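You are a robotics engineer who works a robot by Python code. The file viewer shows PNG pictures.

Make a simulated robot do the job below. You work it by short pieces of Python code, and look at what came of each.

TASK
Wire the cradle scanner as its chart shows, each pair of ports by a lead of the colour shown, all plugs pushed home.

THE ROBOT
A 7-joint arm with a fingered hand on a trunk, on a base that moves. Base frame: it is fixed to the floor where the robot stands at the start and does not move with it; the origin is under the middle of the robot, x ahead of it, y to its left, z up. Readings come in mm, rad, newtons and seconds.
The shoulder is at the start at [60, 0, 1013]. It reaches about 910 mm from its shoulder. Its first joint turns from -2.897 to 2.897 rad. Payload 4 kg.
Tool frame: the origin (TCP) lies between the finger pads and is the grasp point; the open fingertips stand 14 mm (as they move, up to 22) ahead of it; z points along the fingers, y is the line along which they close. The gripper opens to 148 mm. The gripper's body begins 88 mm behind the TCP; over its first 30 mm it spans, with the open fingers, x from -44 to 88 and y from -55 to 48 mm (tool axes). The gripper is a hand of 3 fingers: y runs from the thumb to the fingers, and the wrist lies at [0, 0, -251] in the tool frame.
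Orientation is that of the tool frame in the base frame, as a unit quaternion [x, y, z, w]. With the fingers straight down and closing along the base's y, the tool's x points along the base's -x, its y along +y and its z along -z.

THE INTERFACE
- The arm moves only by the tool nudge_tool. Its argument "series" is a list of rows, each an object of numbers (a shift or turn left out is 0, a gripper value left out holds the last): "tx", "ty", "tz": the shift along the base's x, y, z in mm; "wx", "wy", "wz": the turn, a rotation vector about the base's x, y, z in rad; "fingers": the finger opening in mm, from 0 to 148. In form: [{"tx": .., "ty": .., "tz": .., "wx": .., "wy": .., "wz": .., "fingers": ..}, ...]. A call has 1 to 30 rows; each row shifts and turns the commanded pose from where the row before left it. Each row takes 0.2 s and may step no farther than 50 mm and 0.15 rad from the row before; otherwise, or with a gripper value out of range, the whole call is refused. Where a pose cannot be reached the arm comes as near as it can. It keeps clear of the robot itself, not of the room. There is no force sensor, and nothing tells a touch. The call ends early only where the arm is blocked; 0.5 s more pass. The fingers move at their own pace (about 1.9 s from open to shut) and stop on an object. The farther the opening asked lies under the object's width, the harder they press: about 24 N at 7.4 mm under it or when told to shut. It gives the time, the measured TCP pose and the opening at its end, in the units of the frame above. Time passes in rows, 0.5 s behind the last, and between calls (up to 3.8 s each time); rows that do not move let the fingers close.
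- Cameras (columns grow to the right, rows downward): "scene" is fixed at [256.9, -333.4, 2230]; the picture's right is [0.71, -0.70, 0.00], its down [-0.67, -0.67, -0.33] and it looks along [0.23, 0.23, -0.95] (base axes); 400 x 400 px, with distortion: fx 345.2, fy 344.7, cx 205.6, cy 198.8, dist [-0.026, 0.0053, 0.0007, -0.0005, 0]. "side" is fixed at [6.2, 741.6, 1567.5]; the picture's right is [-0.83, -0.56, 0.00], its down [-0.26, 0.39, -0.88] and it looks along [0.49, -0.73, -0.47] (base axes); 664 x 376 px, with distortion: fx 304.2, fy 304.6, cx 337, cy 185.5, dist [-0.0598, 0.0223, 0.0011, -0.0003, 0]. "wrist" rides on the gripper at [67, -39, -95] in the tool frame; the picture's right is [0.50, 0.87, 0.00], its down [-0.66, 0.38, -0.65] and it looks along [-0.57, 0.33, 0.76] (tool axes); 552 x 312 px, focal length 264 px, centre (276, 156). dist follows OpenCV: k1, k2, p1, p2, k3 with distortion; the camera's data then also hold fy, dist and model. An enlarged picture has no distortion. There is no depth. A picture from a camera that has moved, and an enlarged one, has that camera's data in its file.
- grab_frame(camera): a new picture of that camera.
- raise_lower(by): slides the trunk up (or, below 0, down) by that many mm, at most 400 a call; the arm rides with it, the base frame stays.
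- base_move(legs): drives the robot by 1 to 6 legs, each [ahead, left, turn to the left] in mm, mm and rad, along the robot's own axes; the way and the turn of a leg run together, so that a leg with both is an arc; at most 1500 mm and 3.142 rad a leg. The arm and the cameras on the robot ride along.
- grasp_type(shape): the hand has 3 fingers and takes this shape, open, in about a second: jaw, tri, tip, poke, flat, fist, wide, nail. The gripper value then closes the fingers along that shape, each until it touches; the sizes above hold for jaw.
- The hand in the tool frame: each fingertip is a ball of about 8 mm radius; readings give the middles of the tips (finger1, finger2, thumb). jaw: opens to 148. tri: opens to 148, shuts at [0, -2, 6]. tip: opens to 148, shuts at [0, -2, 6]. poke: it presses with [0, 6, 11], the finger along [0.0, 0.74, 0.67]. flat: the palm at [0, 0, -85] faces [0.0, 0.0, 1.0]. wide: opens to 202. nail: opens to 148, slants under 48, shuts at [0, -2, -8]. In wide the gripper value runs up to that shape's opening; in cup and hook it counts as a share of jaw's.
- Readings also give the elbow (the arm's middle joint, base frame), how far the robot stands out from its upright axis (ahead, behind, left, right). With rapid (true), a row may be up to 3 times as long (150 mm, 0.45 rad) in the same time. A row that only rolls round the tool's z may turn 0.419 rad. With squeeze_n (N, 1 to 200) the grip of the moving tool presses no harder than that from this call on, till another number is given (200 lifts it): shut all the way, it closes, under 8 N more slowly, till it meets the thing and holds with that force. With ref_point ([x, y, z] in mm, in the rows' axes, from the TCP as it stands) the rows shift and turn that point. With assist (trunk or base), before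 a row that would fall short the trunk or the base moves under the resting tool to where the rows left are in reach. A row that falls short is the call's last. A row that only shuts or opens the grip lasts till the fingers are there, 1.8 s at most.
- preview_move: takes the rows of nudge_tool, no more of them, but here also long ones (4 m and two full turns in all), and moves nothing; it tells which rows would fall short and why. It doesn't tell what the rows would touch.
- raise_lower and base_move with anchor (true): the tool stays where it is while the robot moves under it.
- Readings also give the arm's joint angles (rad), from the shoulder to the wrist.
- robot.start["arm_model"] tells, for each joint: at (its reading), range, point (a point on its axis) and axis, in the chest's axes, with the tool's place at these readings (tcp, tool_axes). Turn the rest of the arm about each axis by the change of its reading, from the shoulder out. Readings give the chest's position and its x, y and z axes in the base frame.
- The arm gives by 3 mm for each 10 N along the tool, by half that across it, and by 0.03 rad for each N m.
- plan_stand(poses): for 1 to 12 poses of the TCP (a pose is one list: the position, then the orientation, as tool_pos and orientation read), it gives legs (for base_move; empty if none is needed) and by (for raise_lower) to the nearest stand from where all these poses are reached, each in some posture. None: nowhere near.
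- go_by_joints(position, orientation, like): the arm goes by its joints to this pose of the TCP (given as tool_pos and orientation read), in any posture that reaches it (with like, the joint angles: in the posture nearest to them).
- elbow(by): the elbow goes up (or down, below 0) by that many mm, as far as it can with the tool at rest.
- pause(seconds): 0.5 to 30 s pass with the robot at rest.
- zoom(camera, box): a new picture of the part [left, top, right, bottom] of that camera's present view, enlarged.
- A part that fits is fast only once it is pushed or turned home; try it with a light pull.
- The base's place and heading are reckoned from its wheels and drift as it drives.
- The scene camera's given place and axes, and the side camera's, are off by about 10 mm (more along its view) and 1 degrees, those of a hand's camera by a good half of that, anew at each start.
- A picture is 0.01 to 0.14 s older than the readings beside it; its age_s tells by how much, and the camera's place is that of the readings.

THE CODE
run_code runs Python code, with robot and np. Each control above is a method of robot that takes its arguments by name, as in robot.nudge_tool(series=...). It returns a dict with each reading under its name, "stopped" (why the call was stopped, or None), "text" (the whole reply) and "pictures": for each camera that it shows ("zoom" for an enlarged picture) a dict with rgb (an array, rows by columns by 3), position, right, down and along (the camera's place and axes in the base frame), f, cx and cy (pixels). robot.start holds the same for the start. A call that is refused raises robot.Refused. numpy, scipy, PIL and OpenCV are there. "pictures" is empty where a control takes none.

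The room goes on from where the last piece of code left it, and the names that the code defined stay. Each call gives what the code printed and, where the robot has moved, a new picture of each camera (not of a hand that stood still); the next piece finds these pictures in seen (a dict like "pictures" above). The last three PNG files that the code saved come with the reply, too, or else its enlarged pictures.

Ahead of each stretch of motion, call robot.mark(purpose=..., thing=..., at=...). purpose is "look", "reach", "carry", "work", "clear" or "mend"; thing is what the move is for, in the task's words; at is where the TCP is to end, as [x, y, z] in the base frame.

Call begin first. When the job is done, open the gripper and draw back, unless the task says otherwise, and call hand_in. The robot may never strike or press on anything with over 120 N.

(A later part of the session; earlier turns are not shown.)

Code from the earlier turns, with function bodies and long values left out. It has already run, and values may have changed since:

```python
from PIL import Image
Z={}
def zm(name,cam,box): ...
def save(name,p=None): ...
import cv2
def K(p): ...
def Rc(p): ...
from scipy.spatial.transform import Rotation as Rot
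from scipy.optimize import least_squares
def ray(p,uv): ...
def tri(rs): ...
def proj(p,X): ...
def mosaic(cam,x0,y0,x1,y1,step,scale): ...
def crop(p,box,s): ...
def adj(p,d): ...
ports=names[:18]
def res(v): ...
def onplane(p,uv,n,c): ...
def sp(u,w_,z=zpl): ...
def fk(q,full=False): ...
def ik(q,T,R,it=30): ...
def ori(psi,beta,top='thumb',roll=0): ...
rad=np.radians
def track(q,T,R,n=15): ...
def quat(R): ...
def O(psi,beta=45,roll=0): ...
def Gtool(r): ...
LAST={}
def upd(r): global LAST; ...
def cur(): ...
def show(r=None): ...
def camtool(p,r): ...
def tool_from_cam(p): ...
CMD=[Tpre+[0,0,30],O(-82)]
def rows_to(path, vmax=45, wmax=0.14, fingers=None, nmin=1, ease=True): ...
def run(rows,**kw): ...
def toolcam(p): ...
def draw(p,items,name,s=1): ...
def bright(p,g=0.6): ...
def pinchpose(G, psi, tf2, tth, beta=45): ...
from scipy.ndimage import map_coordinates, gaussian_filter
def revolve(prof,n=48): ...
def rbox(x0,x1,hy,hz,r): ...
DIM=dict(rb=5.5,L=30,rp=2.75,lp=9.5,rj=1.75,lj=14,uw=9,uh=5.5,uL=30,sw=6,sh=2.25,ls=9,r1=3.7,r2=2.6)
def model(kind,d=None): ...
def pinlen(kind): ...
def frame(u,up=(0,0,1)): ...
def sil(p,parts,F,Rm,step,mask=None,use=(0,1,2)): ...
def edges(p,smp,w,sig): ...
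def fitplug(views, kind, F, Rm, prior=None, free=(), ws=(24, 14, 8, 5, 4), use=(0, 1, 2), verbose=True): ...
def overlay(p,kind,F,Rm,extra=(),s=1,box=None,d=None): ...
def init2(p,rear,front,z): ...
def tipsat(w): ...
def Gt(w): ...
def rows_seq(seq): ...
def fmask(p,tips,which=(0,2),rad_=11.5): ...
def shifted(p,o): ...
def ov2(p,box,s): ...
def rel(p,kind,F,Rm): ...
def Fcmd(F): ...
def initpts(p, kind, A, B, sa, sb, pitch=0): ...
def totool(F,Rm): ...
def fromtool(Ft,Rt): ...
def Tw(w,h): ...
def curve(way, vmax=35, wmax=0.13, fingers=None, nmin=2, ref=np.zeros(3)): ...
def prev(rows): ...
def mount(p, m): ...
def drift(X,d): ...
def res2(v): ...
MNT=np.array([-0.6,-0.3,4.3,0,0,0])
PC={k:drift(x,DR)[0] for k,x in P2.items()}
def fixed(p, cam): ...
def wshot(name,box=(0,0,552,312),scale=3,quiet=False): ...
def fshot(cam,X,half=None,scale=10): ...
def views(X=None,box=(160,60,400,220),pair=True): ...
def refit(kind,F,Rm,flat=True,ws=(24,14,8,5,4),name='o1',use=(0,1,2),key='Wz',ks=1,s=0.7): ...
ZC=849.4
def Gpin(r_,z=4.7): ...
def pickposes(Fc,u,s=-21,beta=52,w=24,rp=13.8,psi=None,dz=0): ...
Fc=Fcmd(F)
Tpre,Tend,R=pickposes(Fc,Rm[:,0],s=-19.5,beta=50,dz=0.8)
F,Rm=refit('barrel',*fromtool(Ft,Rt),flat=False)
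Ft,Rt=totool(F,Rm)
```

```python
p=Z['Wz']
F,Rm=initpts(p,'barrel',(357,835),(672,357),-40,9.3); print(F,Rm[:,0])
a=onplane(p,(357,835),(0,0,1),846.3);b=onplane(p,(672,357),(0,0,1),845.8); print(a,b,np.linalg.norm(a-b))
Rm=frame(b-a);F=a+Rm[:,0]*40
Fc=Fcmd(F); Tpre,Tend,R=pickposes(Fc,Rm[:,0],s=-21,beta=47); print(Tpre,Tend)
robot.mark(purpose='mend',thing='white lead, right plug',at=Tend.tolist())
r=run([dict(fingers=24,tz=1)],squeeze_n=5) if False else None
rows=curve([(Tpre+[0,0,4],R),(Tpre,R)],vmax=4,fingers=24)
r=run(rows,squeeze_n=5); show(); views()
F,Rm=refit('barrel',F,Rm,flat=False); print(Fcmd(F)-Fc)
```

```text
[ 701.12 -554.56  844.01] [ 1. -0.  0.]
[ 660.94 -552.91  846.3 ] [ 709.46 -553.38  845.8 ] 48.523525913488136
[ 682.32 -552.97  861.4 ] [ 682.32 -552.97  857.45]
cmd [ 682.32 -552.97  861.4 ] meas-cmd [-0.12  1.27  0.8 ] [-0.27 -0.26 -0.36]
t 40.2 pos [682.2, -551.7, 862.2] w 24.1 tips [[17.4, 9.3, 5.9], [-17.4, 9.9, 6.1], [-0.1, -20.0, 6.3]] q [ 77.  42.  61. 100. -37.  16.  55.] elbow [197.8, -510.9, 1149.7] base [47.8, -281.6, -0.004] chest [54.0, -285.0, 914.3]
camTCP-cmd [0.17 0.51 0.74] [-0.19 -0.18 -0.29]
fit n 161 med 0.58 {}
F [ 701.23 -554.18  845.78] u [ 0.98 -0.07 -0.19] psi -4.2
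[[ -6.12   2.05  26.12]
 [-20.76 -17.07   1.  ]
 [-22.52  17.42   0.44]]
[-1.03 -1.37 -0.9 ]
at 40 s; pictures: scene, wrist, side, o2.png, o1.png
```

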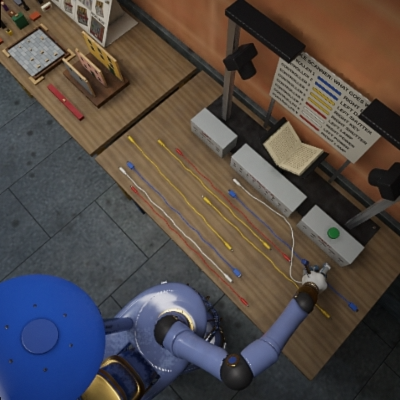

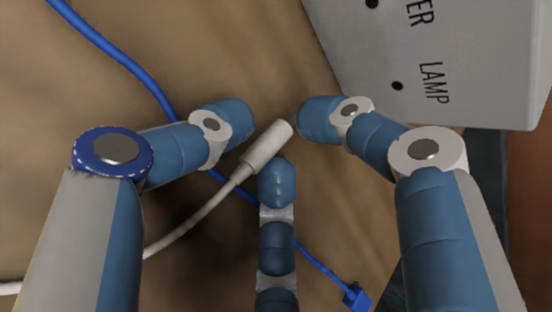

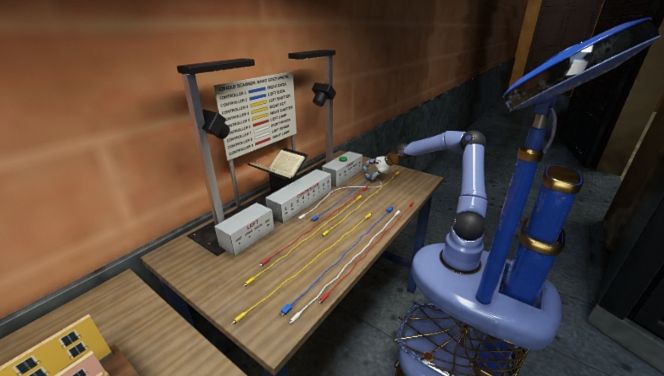

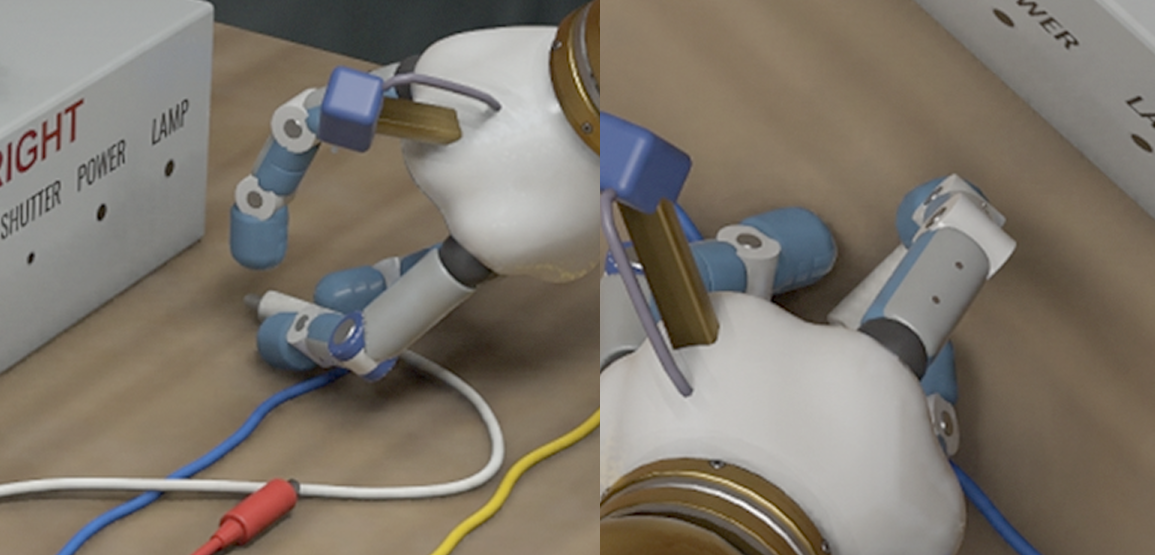

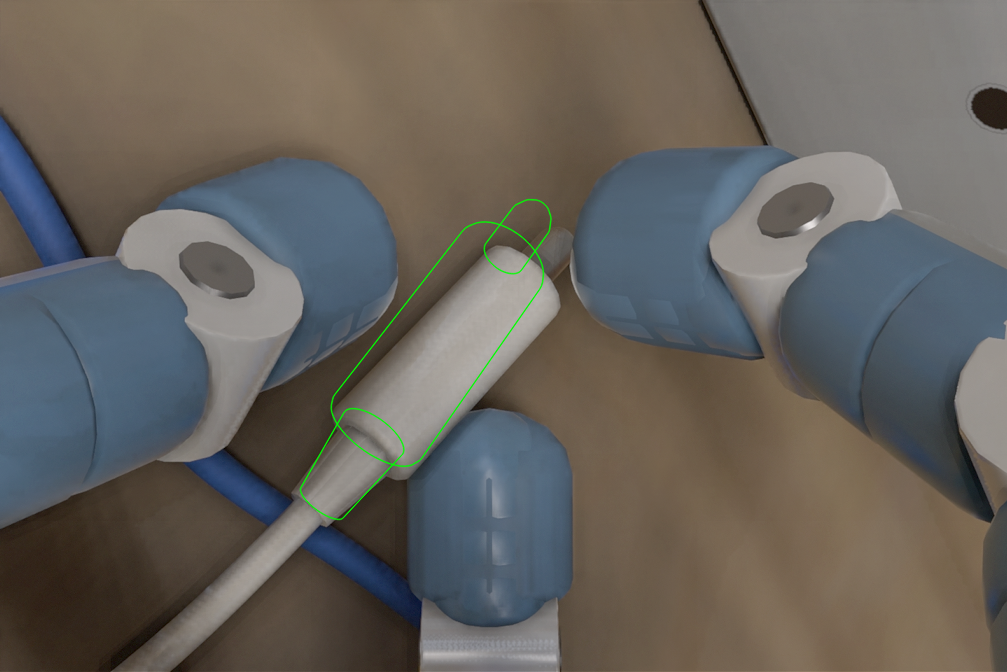

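```python
def coarse(p,kind,F,Rm,mask,rng=(6,6,0),ang=(16,0),st=0.75,sa=2,use=(0,1,2)):
    pa=model(kind); smp,_=sil(p,pa,F,Rm,max(4,p['f']/200),None,use)
    X=np.array([pa[i][a]*(1-f)+pa[i][b]*f for i,a,b,f,_,_ in smp]); N=np.array([s_[5] for s_ in smp])
    sg=max(1.2,p['f']/np.linalg.norm(F-p['position'])*st*0.35)
    g=gaussian_filter((p['rgb']/255.)**0.6,(sg,sg,0)); g=np.concatenate([g.mean(-1,keepdims=True)*1.7,2*(g-g.mean(-1,keepdims=True))],-1)
    gy,gx=np.gradient(g,axis=(0,1)); H,W=g.shape[:2]
    if mask is not None: gx[mask>0]=0; gy[mask>0]=0
    ax=lambda r_,s_: np.arange(-r_,r_+1e-6,s_) if r_>0 else np.zeros(1)
    sh=np.array(np.meshgrid(ax(rng[0],st),ax(rng[1],st),ax(rng[2],st),indexing='ij')).reshape(3,-1).T@frame(Rm[:,0]).T
    best=(-1,);c=np.array([-15.,0,0]); cap=np.percentile(np.sqrt((gx**2+gy**2).sum(-1)),97)
    for a in ax(ang[0],sa):
      for b in ax(ang[1],sa*2):
        R_=Rot.from_rotvec([0,0,rad(a)]).as_matrix()@Rot.from_rotvec(frame(Rm[:,0])[:,1]*rad(b)).as_matrix()@Rm; F_=F+Rm@c-R_@c
        uv=proj(p,((F_+X@R_.T)[None]+sh[:,None]).reshape(-1,3)).reshape(len(sh),-1,2)
        ix=np.clip(np.round(uv[...,0]).astype(int),0,W-1);iy=np.clip(np.round(uv[...,1]).astype(int),0,H-1)
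        d=gx[iy,ix]*N[None,:,0,None]+gy[iy,ix]*N[None,:,1,None]
        sc=np.minimum(np.linalg.norm(d,axis=-1),cap).mean(1); k=sc.argmax()
        if sc[k]>best[0]: best=(sc[k],F_+sh[k],R_)
    return best[1],best[2]
def refit(kind,F,Rm,flat=True,name='o1',use=(0,1,2),key='Wz',ks=1,s=0.7,rng=(6,6,0),ang=(16,0),zfix=None):
    p=Z[key]; m=fmask(p,LAST['fingertips'])
    if rng is not None: F,Rm=coarse(p,kind,F,Rm,m,rng,ang,use=use)
    pr=None
    if flat: pr=lambda F,R:[R[2,0]*300,R[2,1]*300*(kind=='usb'),0 if zfix is None else (F[2]-zfix)*3]
    F,Rm=fitplug([(p,m,ks)],kind,F,Rm,prior=pr,ws=(14,8,6,4,4),use=use)
    print('F',F,'u',Rm[:,0],'psi',np.degrees(np.arctan2(Rm[1,0],Rm[0,0])).round(1)); print(rel(p,kind,F,Rm))
    if name: Image.fromarray(overlay(p,kind,F,Rm,s=s)).save(name+'.png')
    return F,Rm
F,Rm=refit('barrel',np.array([701,-554,846.]),frame([1,-.1,0]),flat=False); print(Fcmd(F))
```

```text
fit n 166 med 0.13 {}
F [ 701.78 -558.68  846.01] u [ 1.   -0.07  0.01] psi -4.2
[[ -1.65   6.5   26.61]
 [-21.01 -12.64   4.92]
 [-22.87  21.86   4.72]]
[ 701.59 -559.04  845.19]
at 40 s; pictures: o1.png
```

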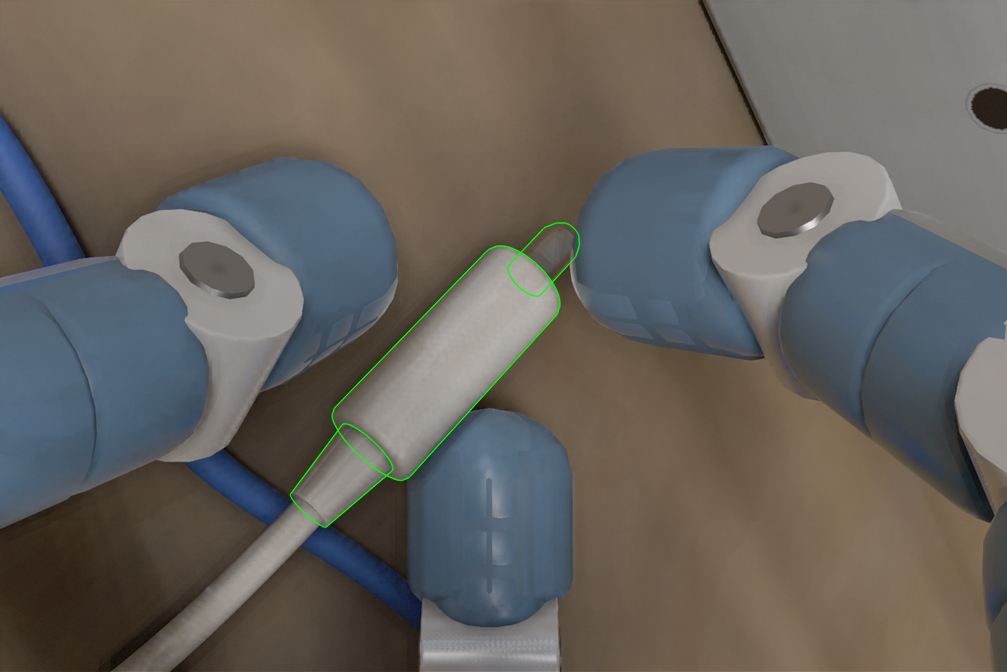

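```python
r=run([dict(tz=-2.2,ty=-1,fingers=8),dict(tz=-1.8),dict(tz=-1.3),dict(tz=0)],squeeze_n=5); show()
for i in range(3):
    r=upd(robot.pause(seconds=0.5)); print(r['clock'],r['width'],r['fingertips'])
views()
F,Rm=refit('barrel',F+[0,3,0],Rm,flat=False); Ft,Rt=totool(F,Rm); print(Ft,Rt[:,0])
```

```text
cmd [ 682.32 -553.97  856.1 ] meas-cmd [-0.72  2.07  0.7 ] [-0.2  -0.37 -0.18]
t 41.3 pos [681.6, -551.9, 856.8] w 11.1 tips [[5.7, 2.8, 2.9], [-10.6, 8.9, 5.0], [0.1, -10.8, 5.1]] q [ 77.  43.  61. 100. -37.  16.  55.] elbow [197.6, -512.2, 1151.3] base [47.8, -281.6, -0.004] chest [53.8, -284.9, 914.3]
41.8 11.0 [[5.7, 2.8, 2.9], [-10.6, 8.9, 5.0], [0.1, -10.8, 5.1]]
42.3 10.6 [[5.7, 2.8, 2.9], [-10.6, 8.9, 5.0], [0.1, -10.8, 5.1]]
42.8 10.6 [[5.7, 2.8, 2.9], [-10.6, 8.9, 5.0], [0.1, -10.8, 5.1]]
camTCP-cmd [0.22 2.22 1.15] [-0.09 -0.34 -0.21]
fit n 99 med 0.31 {}
F [ 703.49 -552.96  845.12] u [ 1.   -0.02 -0.03] psi -1.2
[[-14.91   1.24  14.45]
 [-20.52 -12.26   4.76]
 [-21.    10.15   4.22]]
[ 4.13  3.42 23.63] [0.57 0.34 0.75]
at 43 s; pictures: scene, wrist, side, o2.png, o1.png
```

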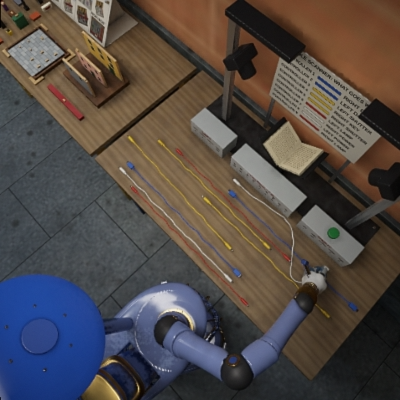

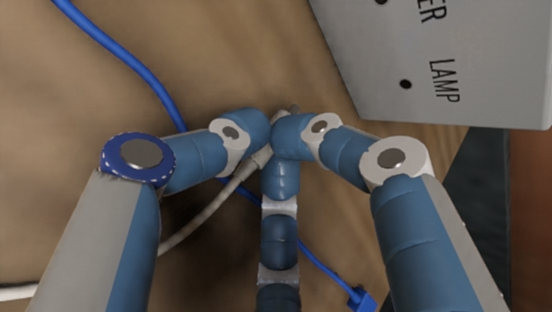

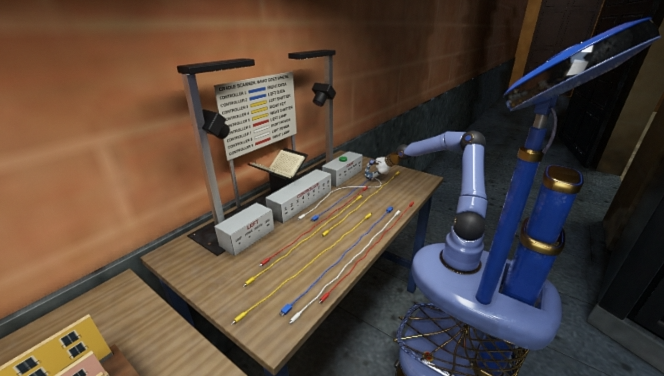

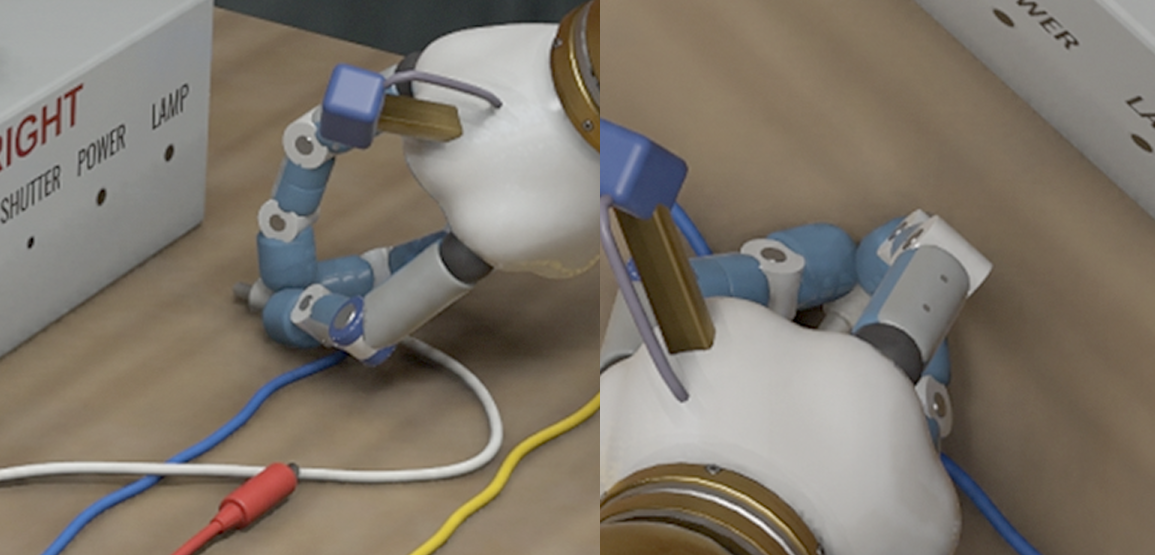

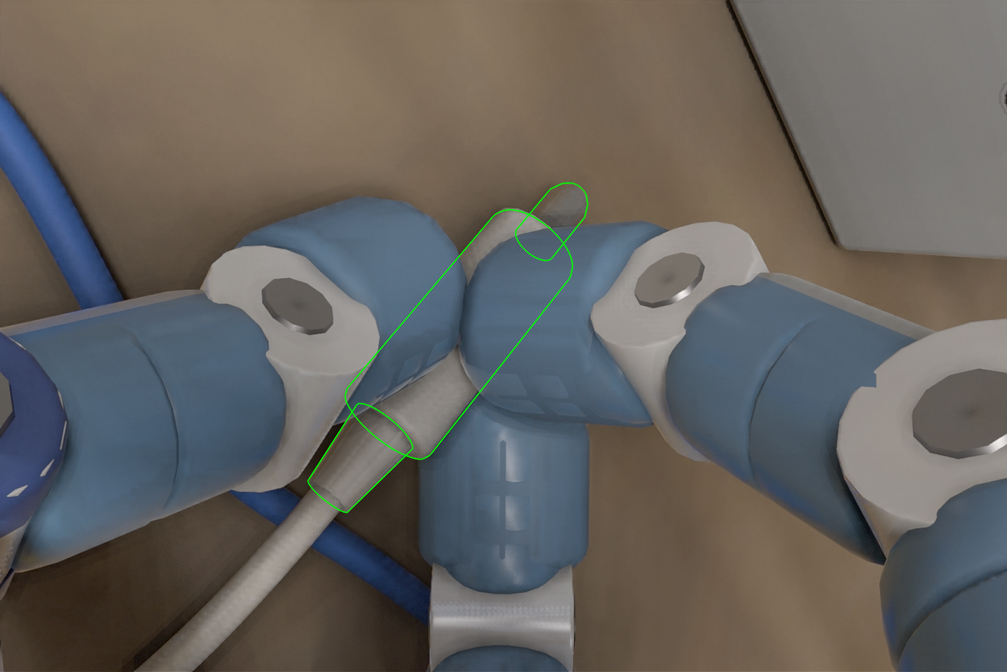

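```python
r=run([dict(tz=3),dict(tz=3),dict(tz=3)]); show(); views()
F,Rm=refit('barrel',*fromtool(Ft,Rt),flat=False,rng=(2,3,3),ang=(6,8)); print(totool(F,Rm)[0],totool(F,Rm)[1][:,0])
```

```text
cmd [ 682.32 -553.97  865.1 ] meas-cmd [-0.92  1.07 -0.6 ] [-0.07 -0.21 -0.28]
t 43.7 pos [681.4, -552.9, 864.5] w 10.4 tips [[5.1, 5.0, 3.4], [-10.6, 8.3, 5.9], [0.2, -12.1, 5.4]] q [ 77.  42.  62. 100. -37.  17.  54.] elbow [198.6, -510.9, 1151.0] base [47.8, -281.6, -0.004] chest [54.0, -285.0, 914.3]
camTCP-cmd [-1.57  0.65  0.19] [-0.15 -0.18 -0.32]
fit n 104 med 0.32 {}
F [ 701.77 -553.96  852.3 ] u [ 1.   -0.02 -0.04] psi -1.1
[[-14.38  -1.51  15.25]
 [-20.25 -12.26   4.6 ]
 [-21.26  10.8    4.22]]
[ 3.99  2.63 24.25] [0.56 0.33 0.76]
at 44 s; pictures: scene, wrist, side, o2.png, o1.png
```

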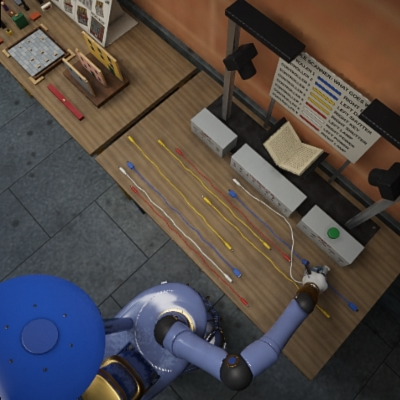

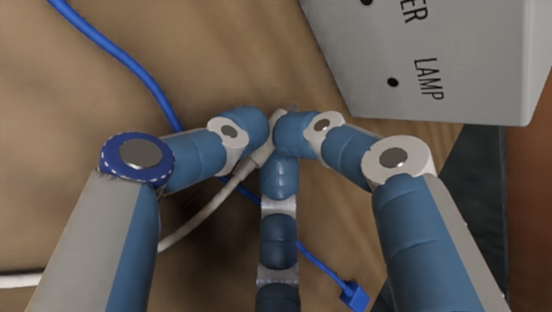

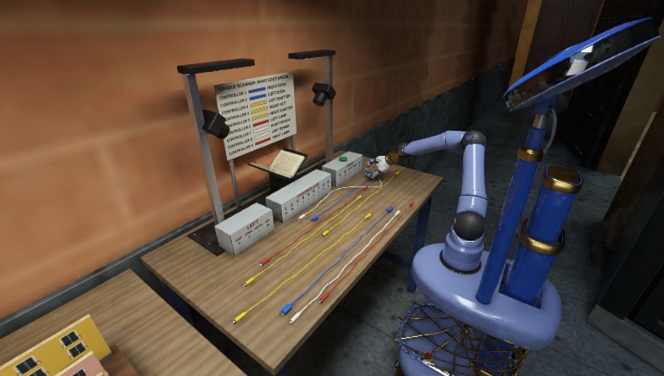

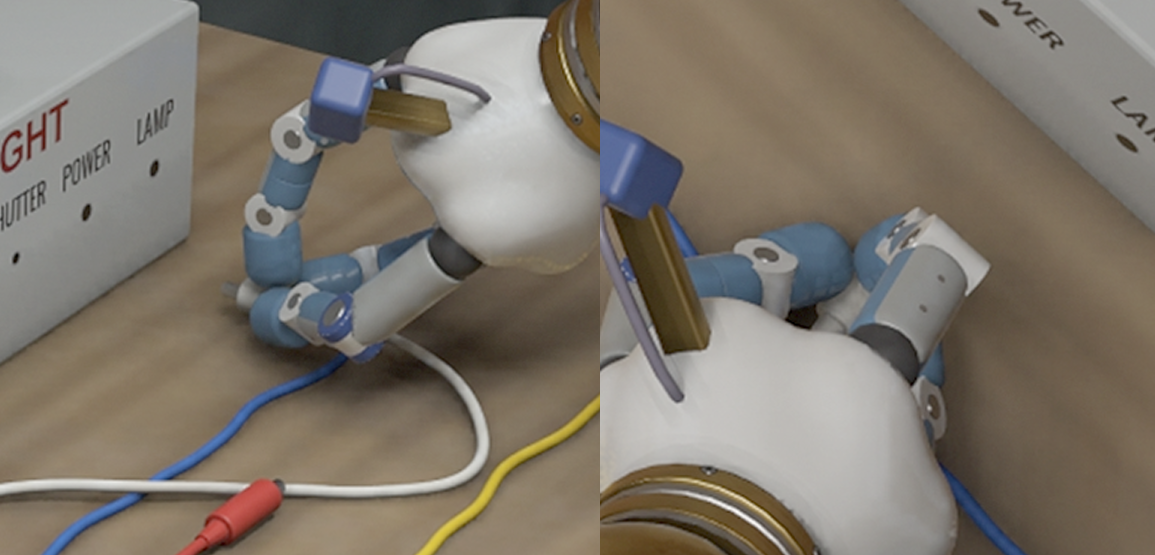

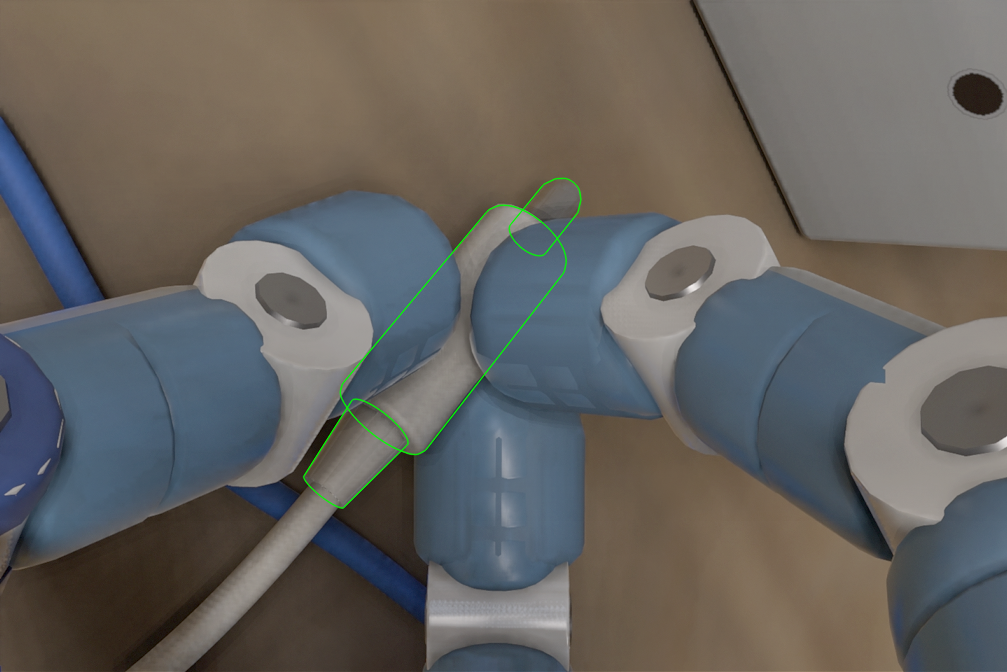

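```python
Ft,Rt=totool(F,Rm)
def normal(): 
    d=PC['L_LAMP']-PC['R_LAMP']; n=np.array([d[1],-d[0],0]); return n/np.linalg.norm(n)
def align(Rtool,Rt,kind,roll=0):
    # tool orientation nearest Rtool that lays the held plug along the port axis
    n=normal()
    if kind=='usb': return frame(n)@Rt.T
    u=Rtool@Rt[:,0]; ax=np.cross(u,n); s_=np.linalg.norm(ax)
    return Rot.from_rotvec(n*rad(roll)).as_matrix()@Rot.from_rotvec(ax/max(s_,1e-9)*np.arctan2(s_,u@n)).as_matrix()@Rtool
port=np.array([753.7,-529.6,878.5]); n=normal(); print(n)
Rg=align(CMD[1],Rt,'barrel'); tip_t=Ft+Rt[:,0]*9.3
off=np.array([-0.3,0.8,0.5])
goal=port-n*7-off
robot.mark(purpose='carry',thing='white lead, right plug to RIGHT POWER',at=(goal-Rg@tip_t).tolist())
r=run(curve([(goal-n*14+[0,-3,-3],Rg),(goal,Rg)],vmax=14,ref=tip_t)); show(); views(X=port-n*10)
F,Rm=refit('barrel',*fromtool(Ft,Rt),flat=False,rng=(2,3,3),ang=(6,8),s=1); print(totool(F,Rm)[0],totool(F,Rm)[1][:,0])
```

```text
[ 1.   -0.01  0.  ]
cmd [ 716.23 -529.63  890.22] meas-cmd [ 0.67  0.93 -0.12] [-0.11  0.16 -0.11]
t 45.3 pos [716.9, -528.7, 890.1] w 10.5 tips [[5.1, 5.0, 3.4], [-10.6, 8.3, 5.9], [0.2, -12.1, 5.4]] q [ 71.  41.  61.  95. -40.  18.  61.] elbow [220.1, -498.1, 1153.4] base [47.8, -281.6, -0.004] chest [53.1, -285.2, 913.2]
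camTCP-cmd [-0.29  1.12  0.67] [-0.24  0.14 -0.2 ]
fit n 105 med 0.4 {}
F [ 737.46 -528.64  879.12] u [1.   0.02 0.04] psi 1.0
[[-13.92  -1.49  15.31]
 [-20.59 -12.04   4.93]
 [-20.79  11.04   4.53]]
[ 4.62  2.39 23.97] [0.61 0.31 0.73]
at 45 s; pictures: scene, wrist, side, o2.png, o1.png
```

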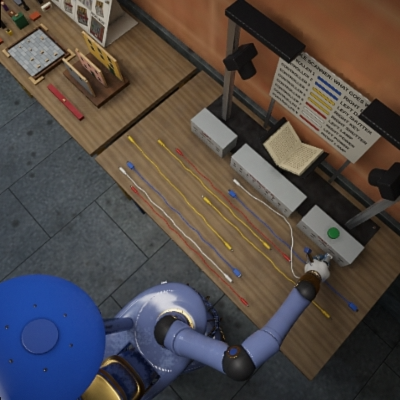

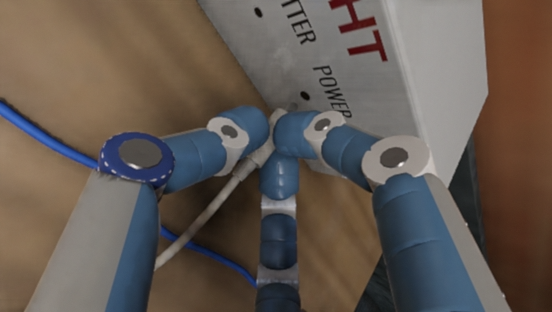

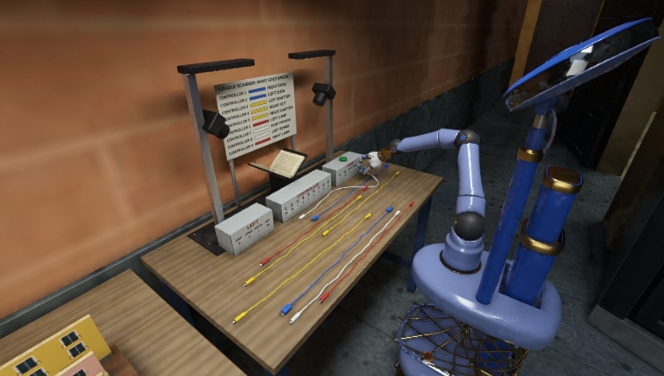

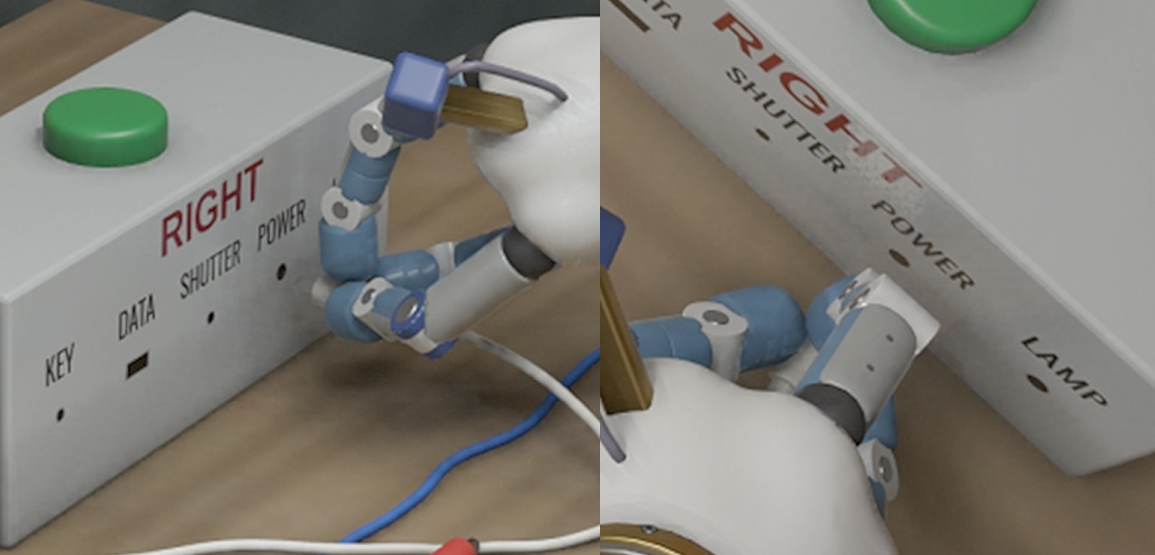

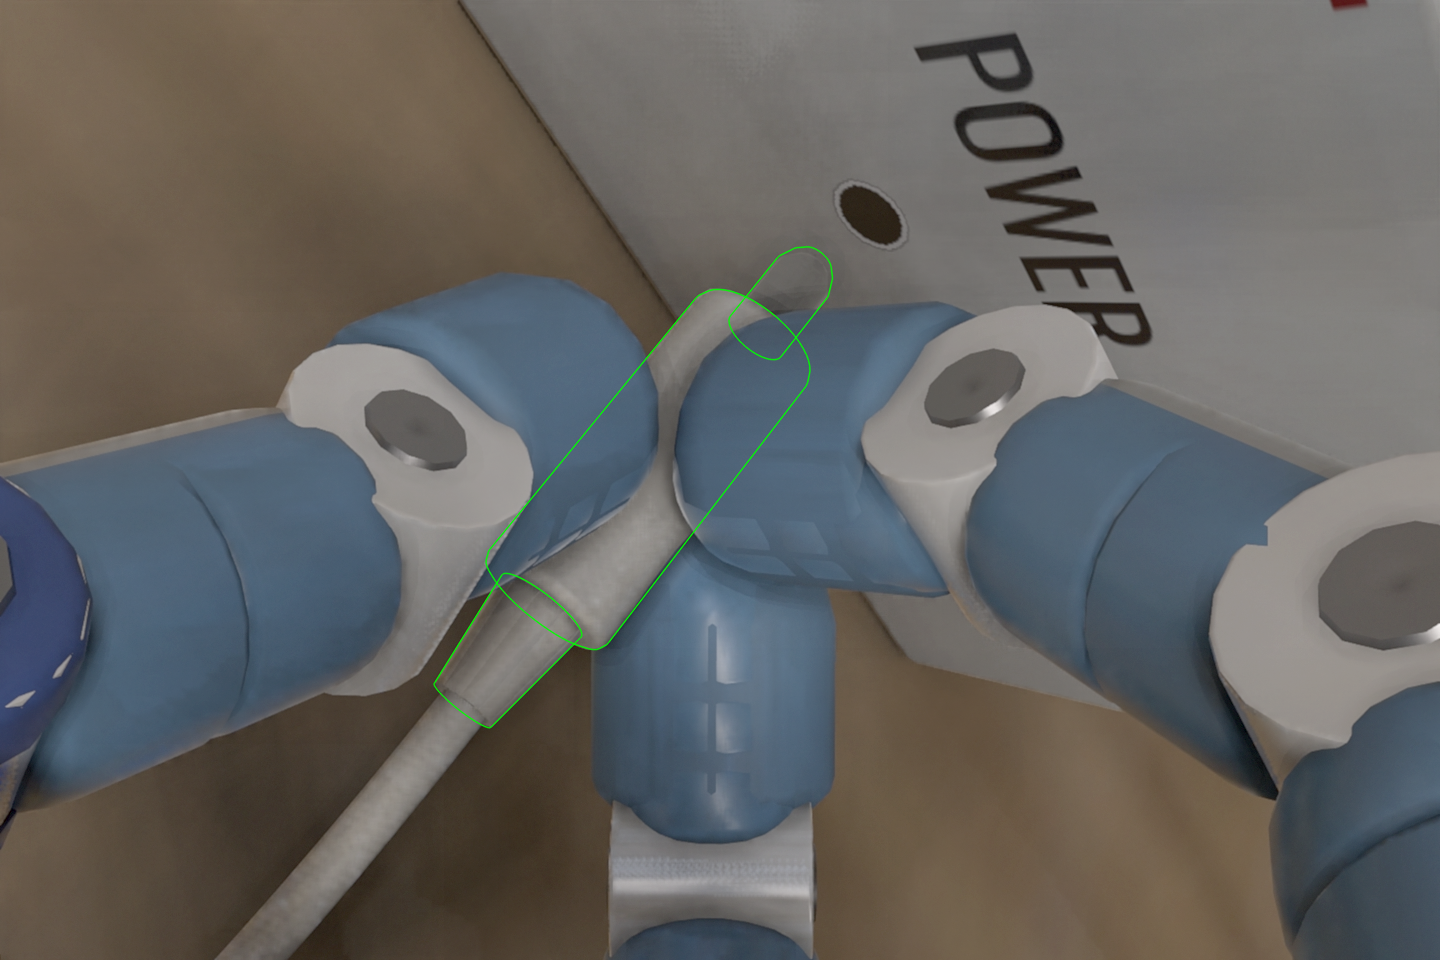

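```python
def blob(p,X,size,search=3.5):
    # centre of the dark hole near the projection of X; size = half extent in mm
    c=proj(p,X); ppm=p['f']/((X-p['position'])@p['along']); R_=int((size+search)*ppm*1.25)+2
    H,W=p['rgb'].shape[:2]; x0,y0=max(0,int(c[0])-R_),max(0,int(c[1])-R_); x1,y1=min(W,int(c[0])+R_),min(H,int(c[1])+R_)
    if x1-x0<5 or y1-y0<5: return None
    sub=p['rgb'][y0:y1,x0:x1].astype(float); g=gaussian_filter(sub.mean(-1),0.8)
    bg=np.percentile(g,70); lo=g.min(); th=(bg+lo)/2
    nl,lab,stt,cen=cv2.connectedComponentsWithStats((g<th).astype(np.uint8))
    best=None
    for i in range(1,nl):
        x,y,w,h,a=stt[i]
        if x==0 or y==0 or x+w==g.shape[1] or y+h==g.shape[0] or a<0.25*(size*ppm)**2*0.5: continue
        d=np.linalg.norm(cen[i]+[x0,y0]-c)
        if best is None or d<best[0]: best=(d,cen[i]+[x0,y0],a/ppm**2)
    if best is None or best[0]>search*ppm*1.3: return None
    return best[1]+0.5,best[2]
PSZ={k:(7 if k in('C1','C2','L_DATA','R_DATA') else 2.2 if k in('C3','C4','C5','L_SHUT','R_SHUT','R_KEY') else 3.2) for k in ports}
def portshot(k):
    # sharp wrist picture of port k
    b=Z['Wz']; c=proj(b,PC[k]); c=(c-[b['cx'],b['cy']])/6+[276,156]
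    if not(3<c[0]<549 and 3<c[1]<309): return None
    x0=int(np.clip(c[0]-46,0,552-92));y0=int(np.clip(c[1]-26,0,312-52))
    return mount(mosaic('wrist',x0,y0,x0+92,y0+52,(92,52),6),MNT)
def portrays(ks):
    out={}
    for k in ks:
        p=portshot(k)
        b=None if p is None else blob(p,PC[k],PSZ[k])
        if b is not None: out[k]=ray(p,b[0]); print('  ',k,'area',round(b[1],1),'on z',onplane(p,b[0],(0,0,1),878.5)-PC[k])
    return out
rs_=portrays(['R_POWER','R_SHUT'])
def shiftfit(rs_,prior=None):
    def f(x):
        r=[np.cross(PC[k]+x-o,d)/0.1 for k,(o,d) in rs_.items()]
        if prior is not None: r.append((x-prior[0])/prior[1])
        return np.concatenate(r)
    so=least_squares(f,np.zeros(3)); return so.x,so.fun
sh,fun=shiftfit(rs_); print(sh,fun); port=PC['R_POWER']+sh
print('tip rel port',(F+Rm[:,0]*9.3-port)@frame(n))
def register(p,k,port):
    b=blob(p,port,PSZ[k],search=6)
    if b is None: return None
    o,d=ray(p,b[0]); q=dict(p); q.pop('_g',None); q['position']=o+(port-o)-d*((port-o)@d); return q
hD=register(Z['hD'],'R_POWER',port); hS=register(Z['hS'],'R_POWER',port); print(hD['position']-Z['hD']['position'],hS['position']-Z['hS']['position'])
def local(p,X,half,s):
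    c=proj(p,X); return (c[0]-half[0],c[1]-half[1],c[0]+half[0],c[1]+half[1])
def pairov(p,kind,F,Rm,X,half,s,extra=()):
    box=local(p,X,half,s); return np.vstack([overlay(p,None,F,Rm,s=s,box=box),overlay(p,kind,F,Rm,s=s,box=box,extra=extra)])
a=pairov(hD,'barrel',F,Rm,F,(60,45),5,[[port]]);b=pairov(hS,'barrel',F,Rm,F-n*10,(75,56.25),4,[[port]]); Image.fromarray(np.hstack([a,b])).save('o2.png')
q=crop(Z['Wz'],(680,150,940,380),3); g=q['rgb'].astype(float); lo,hi=np.percentile(g,[12,99]); Image.fromarray(np.clip((g-lo)/(hi-lo)*255,0,255).astype(np.uint8)).save('o3.png')
```

```text
R_POWER area 19.3 on z [ 2.2  -1.74 -0.03]
   R_SHUT area 11.5 on z [ 1.95 -0.25 -0.02]
[-0.47  0.41  3.03] [-0.3  -0.87  0.35  0.11  0.98 -0.12]
tip rel port [-5.83  0.12 -2.1 ]
[ 0.66 -0.65  1.92] [0.55 0.55 0.13]
at 45 s; pictures: o2.png, o3.png
```

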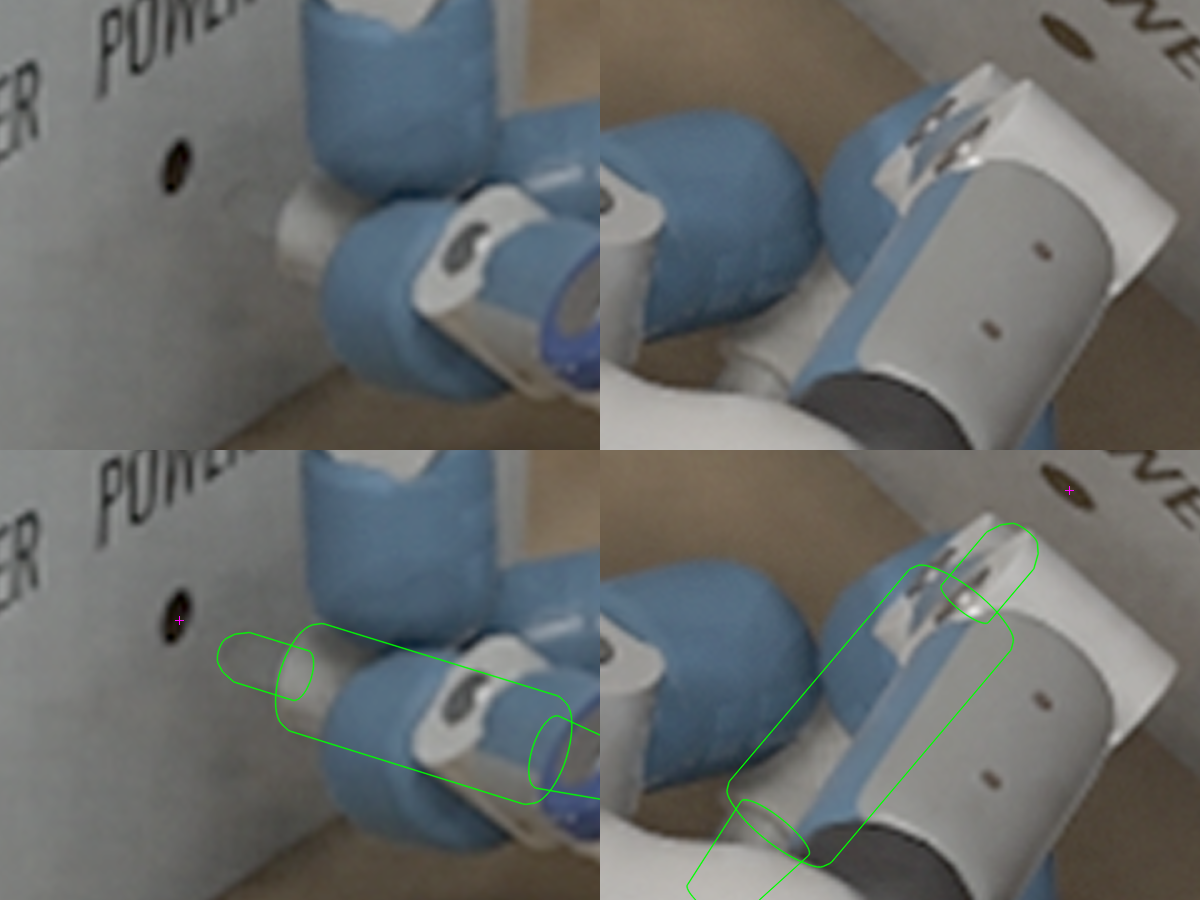

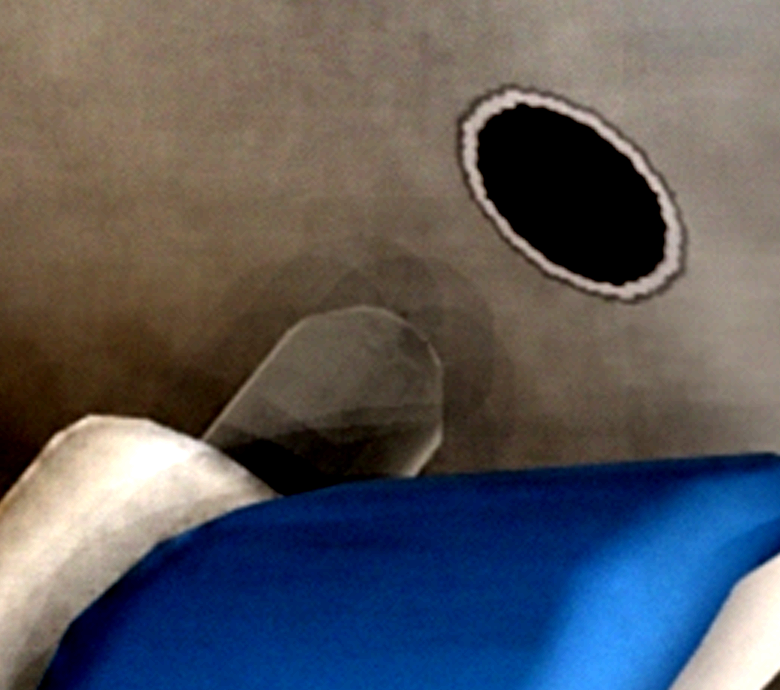

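```python
DIM['lp']=9.0
_blob=blob
def blob(p,X,size,search=3.5):
    b=_blob(p,X,size,search); return None if b is None else (b[0]-0.5,b[1])
def stretch(p,X,half=(130,115),s=3,kind=None,F=None,Rm=None,extra=()):
    q=crop(p,local(p,X,half,s),s); g=q['rgb'].astype(float); lo,hi=np.percentile(g,[8,99]); q['rgb']=(np.clip((g-lo)/(hi-lo),0,1)**(1/0.6)*255).astype(np.uint8)
    return overlay(q,kind,F,Rm,extra=extra)
def gauge(k,others,kind,Ft,Rt,rng=(2,2,2),ang=(4,4),use=(0,1,2),known=None):
    # plug and port, both measured in the present wrist view
    views(X=PC[k]-normal()*10,pair=False)
    F,Rm=refit(kind,*fromtool(Ft,Rt),flat=False,rng=rng,ang=ang,s=0.7,use=use)
    rs_=portrays([k]+others)
    sh,fun=shiftfit(rs_,prior=known); port=PC[k]+sh
    if k in rs_: o,d=rs_[k]; port=o+d*((port-o)@d)
    Fn=frame(normal()); e=(F+Rm[:,0]*pinlen(kind)-port)@Fn
    print('shift',sh,'tip rel port (in,left,up)',e,'axis',np.degrees(Rm[:,0]@Fn)[1:],'roll',np.degrees(Rm[:,1]@Fn[:,2]).round(1),'in tool',totool(F,Rm)[0],totool(F,Rm)[1][:,0])
    ims=[]
    for key,hf,s_,X in(('hD',(48,36),5,F),('hS',(60,45),4,F-normal()*10)):
        q=register(Z[key],k,port) or Z[key]; ims.append(pairov(q,kind,F,Rm,X,hf,s_,[[port]]))
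    c=(F+port)/2
    ims.append(np.vstack([stretch(Z['Wz'],c,(120,90),2),stretch(Z['Wz'],c,(120,90),2,kind,F,Rm,[[port]])]))
    h=min(i.shape[0] for i in ims); Image.fromarray(np.hstack([i[:h] for i in ims])).save('o2.png')
    return F,Rm,port,e
Ft,Rt=totool(F,Rm)
Fn=frame(n)
def mv(d,**k): 
    w=Fn@np.array(d,float); return dict(tx=float(w[0]),ty=float(w[1]),tz=float(w[2]),**k)
robot.mark(purpose='work',thing='white lead, right plug into RIGHT POWER',at=(CMD[0]+Fn@[15,0,2]).tolist())
r=run([mv((2,-0.1,1.6)),mv((2.8,0,0.5))]); show()
F,Rm,port,e=gauge('R_POWER',['R_SHUT'],'barrel',Ft,Rt)
```

```text
cmd [ 721.03 -529.8   892.32] meas-cmd [-0.43 -0.7   1.08] [-0.05  0.2  -0.23]
t 46.0 pos [720.6, -530.5, 893.4] w 10.5 tips [[5.1, 5.0, 3.4], [-10.6, 8.3, 5.9], [0.2, -12.1, 5.4]] q [ 71.  42.  61.  94. -40.  19.  61.] elbow [222.4, -497.1, 1152.7] base [47.8, -281.6, -0.004] chest [53.2, -285.3, 913.3]
camTCP-cmd [-0.82 -0.38  1.5 ] [-0.12  0.17 -0.27]
fit n 103 med 0.26 {}
F [ 741.58 -530.32  882.07] u [ 1.   -0.    0.01] psi -0.1
[[-14.1   -1.77  14.94]
 [-20.33 -12.41   4.38]
 [-20.94  10.67   4.03]]
   R_POWER area 17.8 on z [ 2.28 -2.05 -0.03]
   R_SHUT area 10.9 on z [ 2.15 -0.75 -0.02]
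shift [ 0.06 -0.19  2.78] tip rel port (in,left,up) [-2.57 -1.08  0.85] axis [0.75 0.75] roll -0.7 in tool [ 4.55  2.37 23.84] [0.58 0.32 0.75]
at 46 s; pictures: scene, wrist, side, o1.png, o2.png
```

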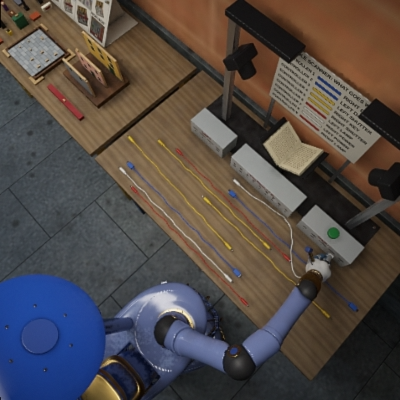

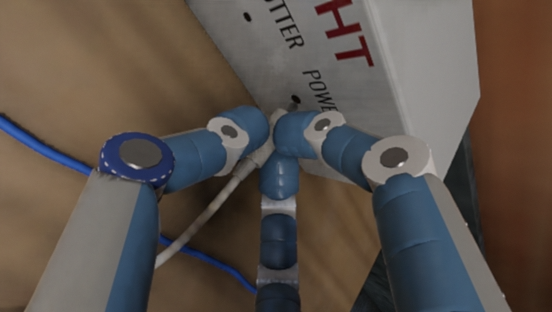

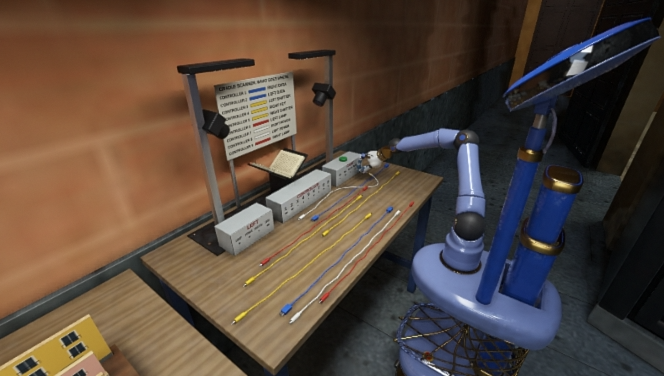

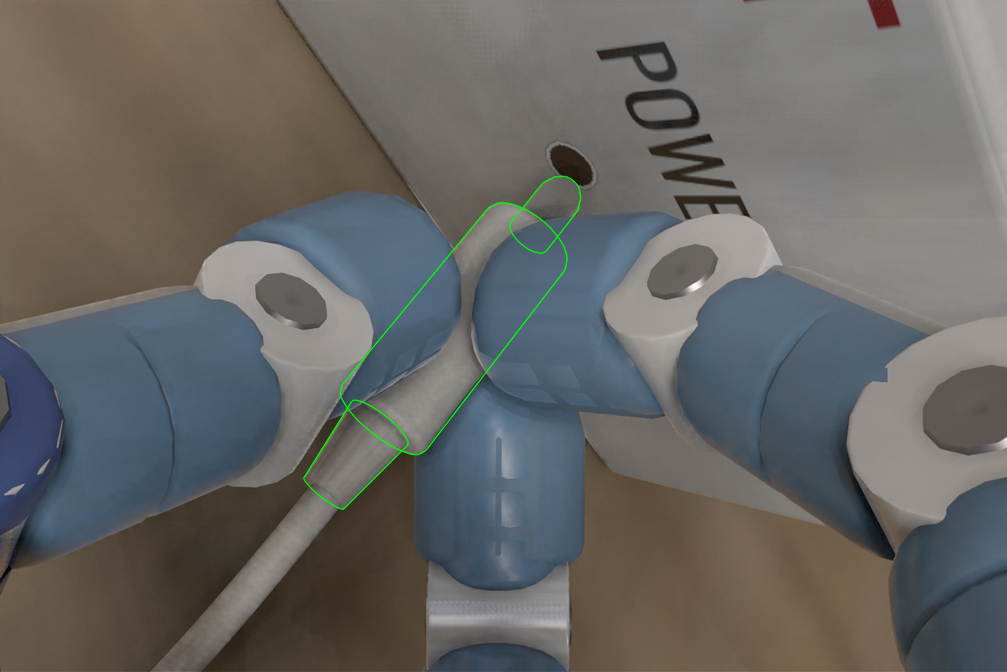

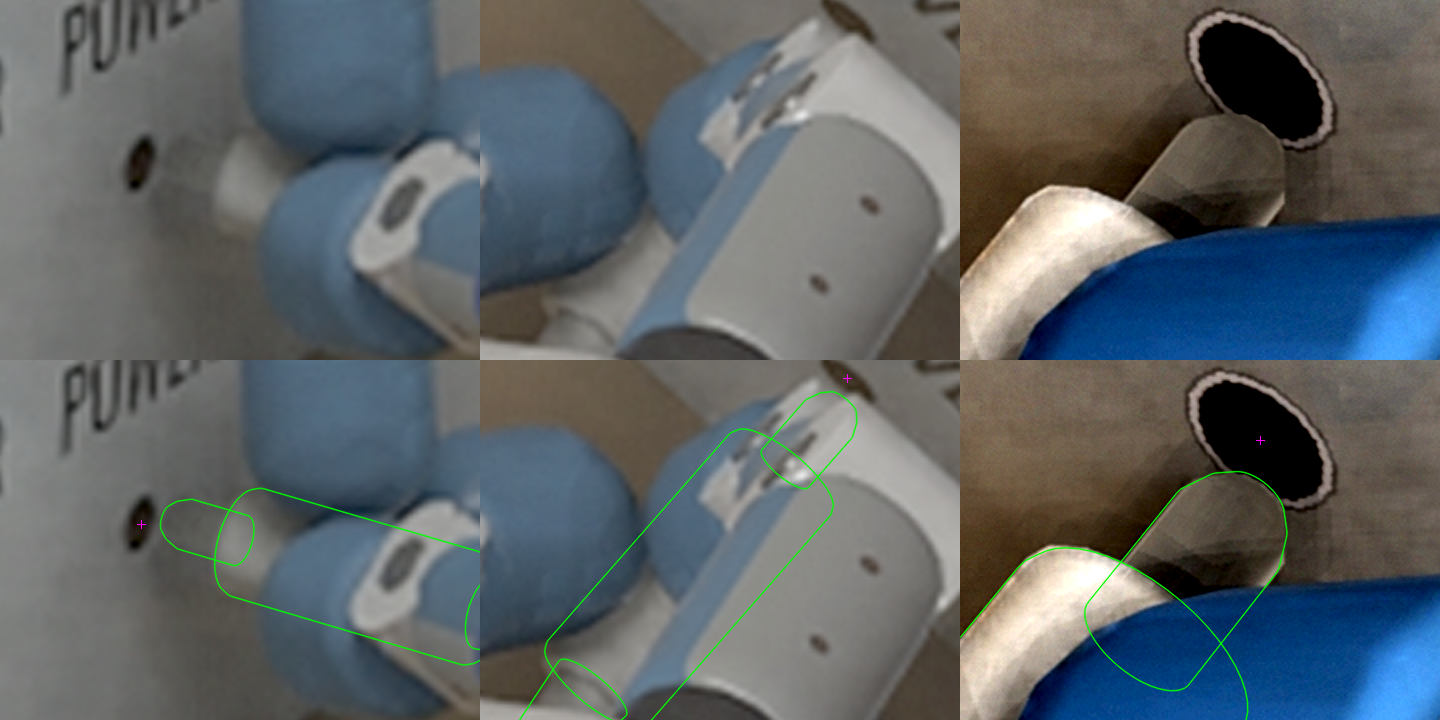

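```python
Ft,Rt=totool(F,Rm); known=(port-PC['R_POWER'],np.array([1,1,1.]))
r=run([mv((1,1.1,-0.85)),mv((2.5,0,0)),mv((3,0,0))]); show()
F,Rm,port,e=gauge('R_POWER',['R_SHUT'],'barrel',Ft,Rt,known=known)
```

```text
cmd [ 727.54 -528.8   891.47] meas-cmd [-1.74  0.5  -0.57] [-0.11  0.16 -0.11]
t 47.1 pos [725.8, -528.3, 890.9] w 10.5 tips [[5.1, 5.0, 3.4], [-11.4, 7.7, 6.1], [0.2, -12.1, 5.4]] q [ 69.  42.  60.  93. -40.  19.  61.] elbow [225.3, -499.4, 1149.5] base [47.7, -281.6, -0.004] chest [52.9, -285.2, 913.3]
camTCP-cmd [-1.87  0.59  0.43] [-0.12  0.21 -0.17]
fit n 102 med 0.77 {}
F [ 745.39 -528.27  880.55] u [ 1.   -0.06 -0.02] psi -3.6
[[-12.77  -2.59  14.11]
 [-18.49 -13.51   2.49]
 [-20.03   9.4    2.98]]
   R_POWER area 8.3 on z [ 2.51 -1.14 -0.03]
   R_SHUT area 10.2 on z [ 1.46  0.1  -0.02]
shift [0.34 0.54 2.25] tip rel port (in,left,up) [ 0.63 -0.28 -0.64] axis [-2.72 -1.07] roll -1.0 in tool [ 3.9   1.97 22.33] [0.53 0.36 0.77]
at 47 s; pictures: scene, wrist, side, o1.png, o2.png
```

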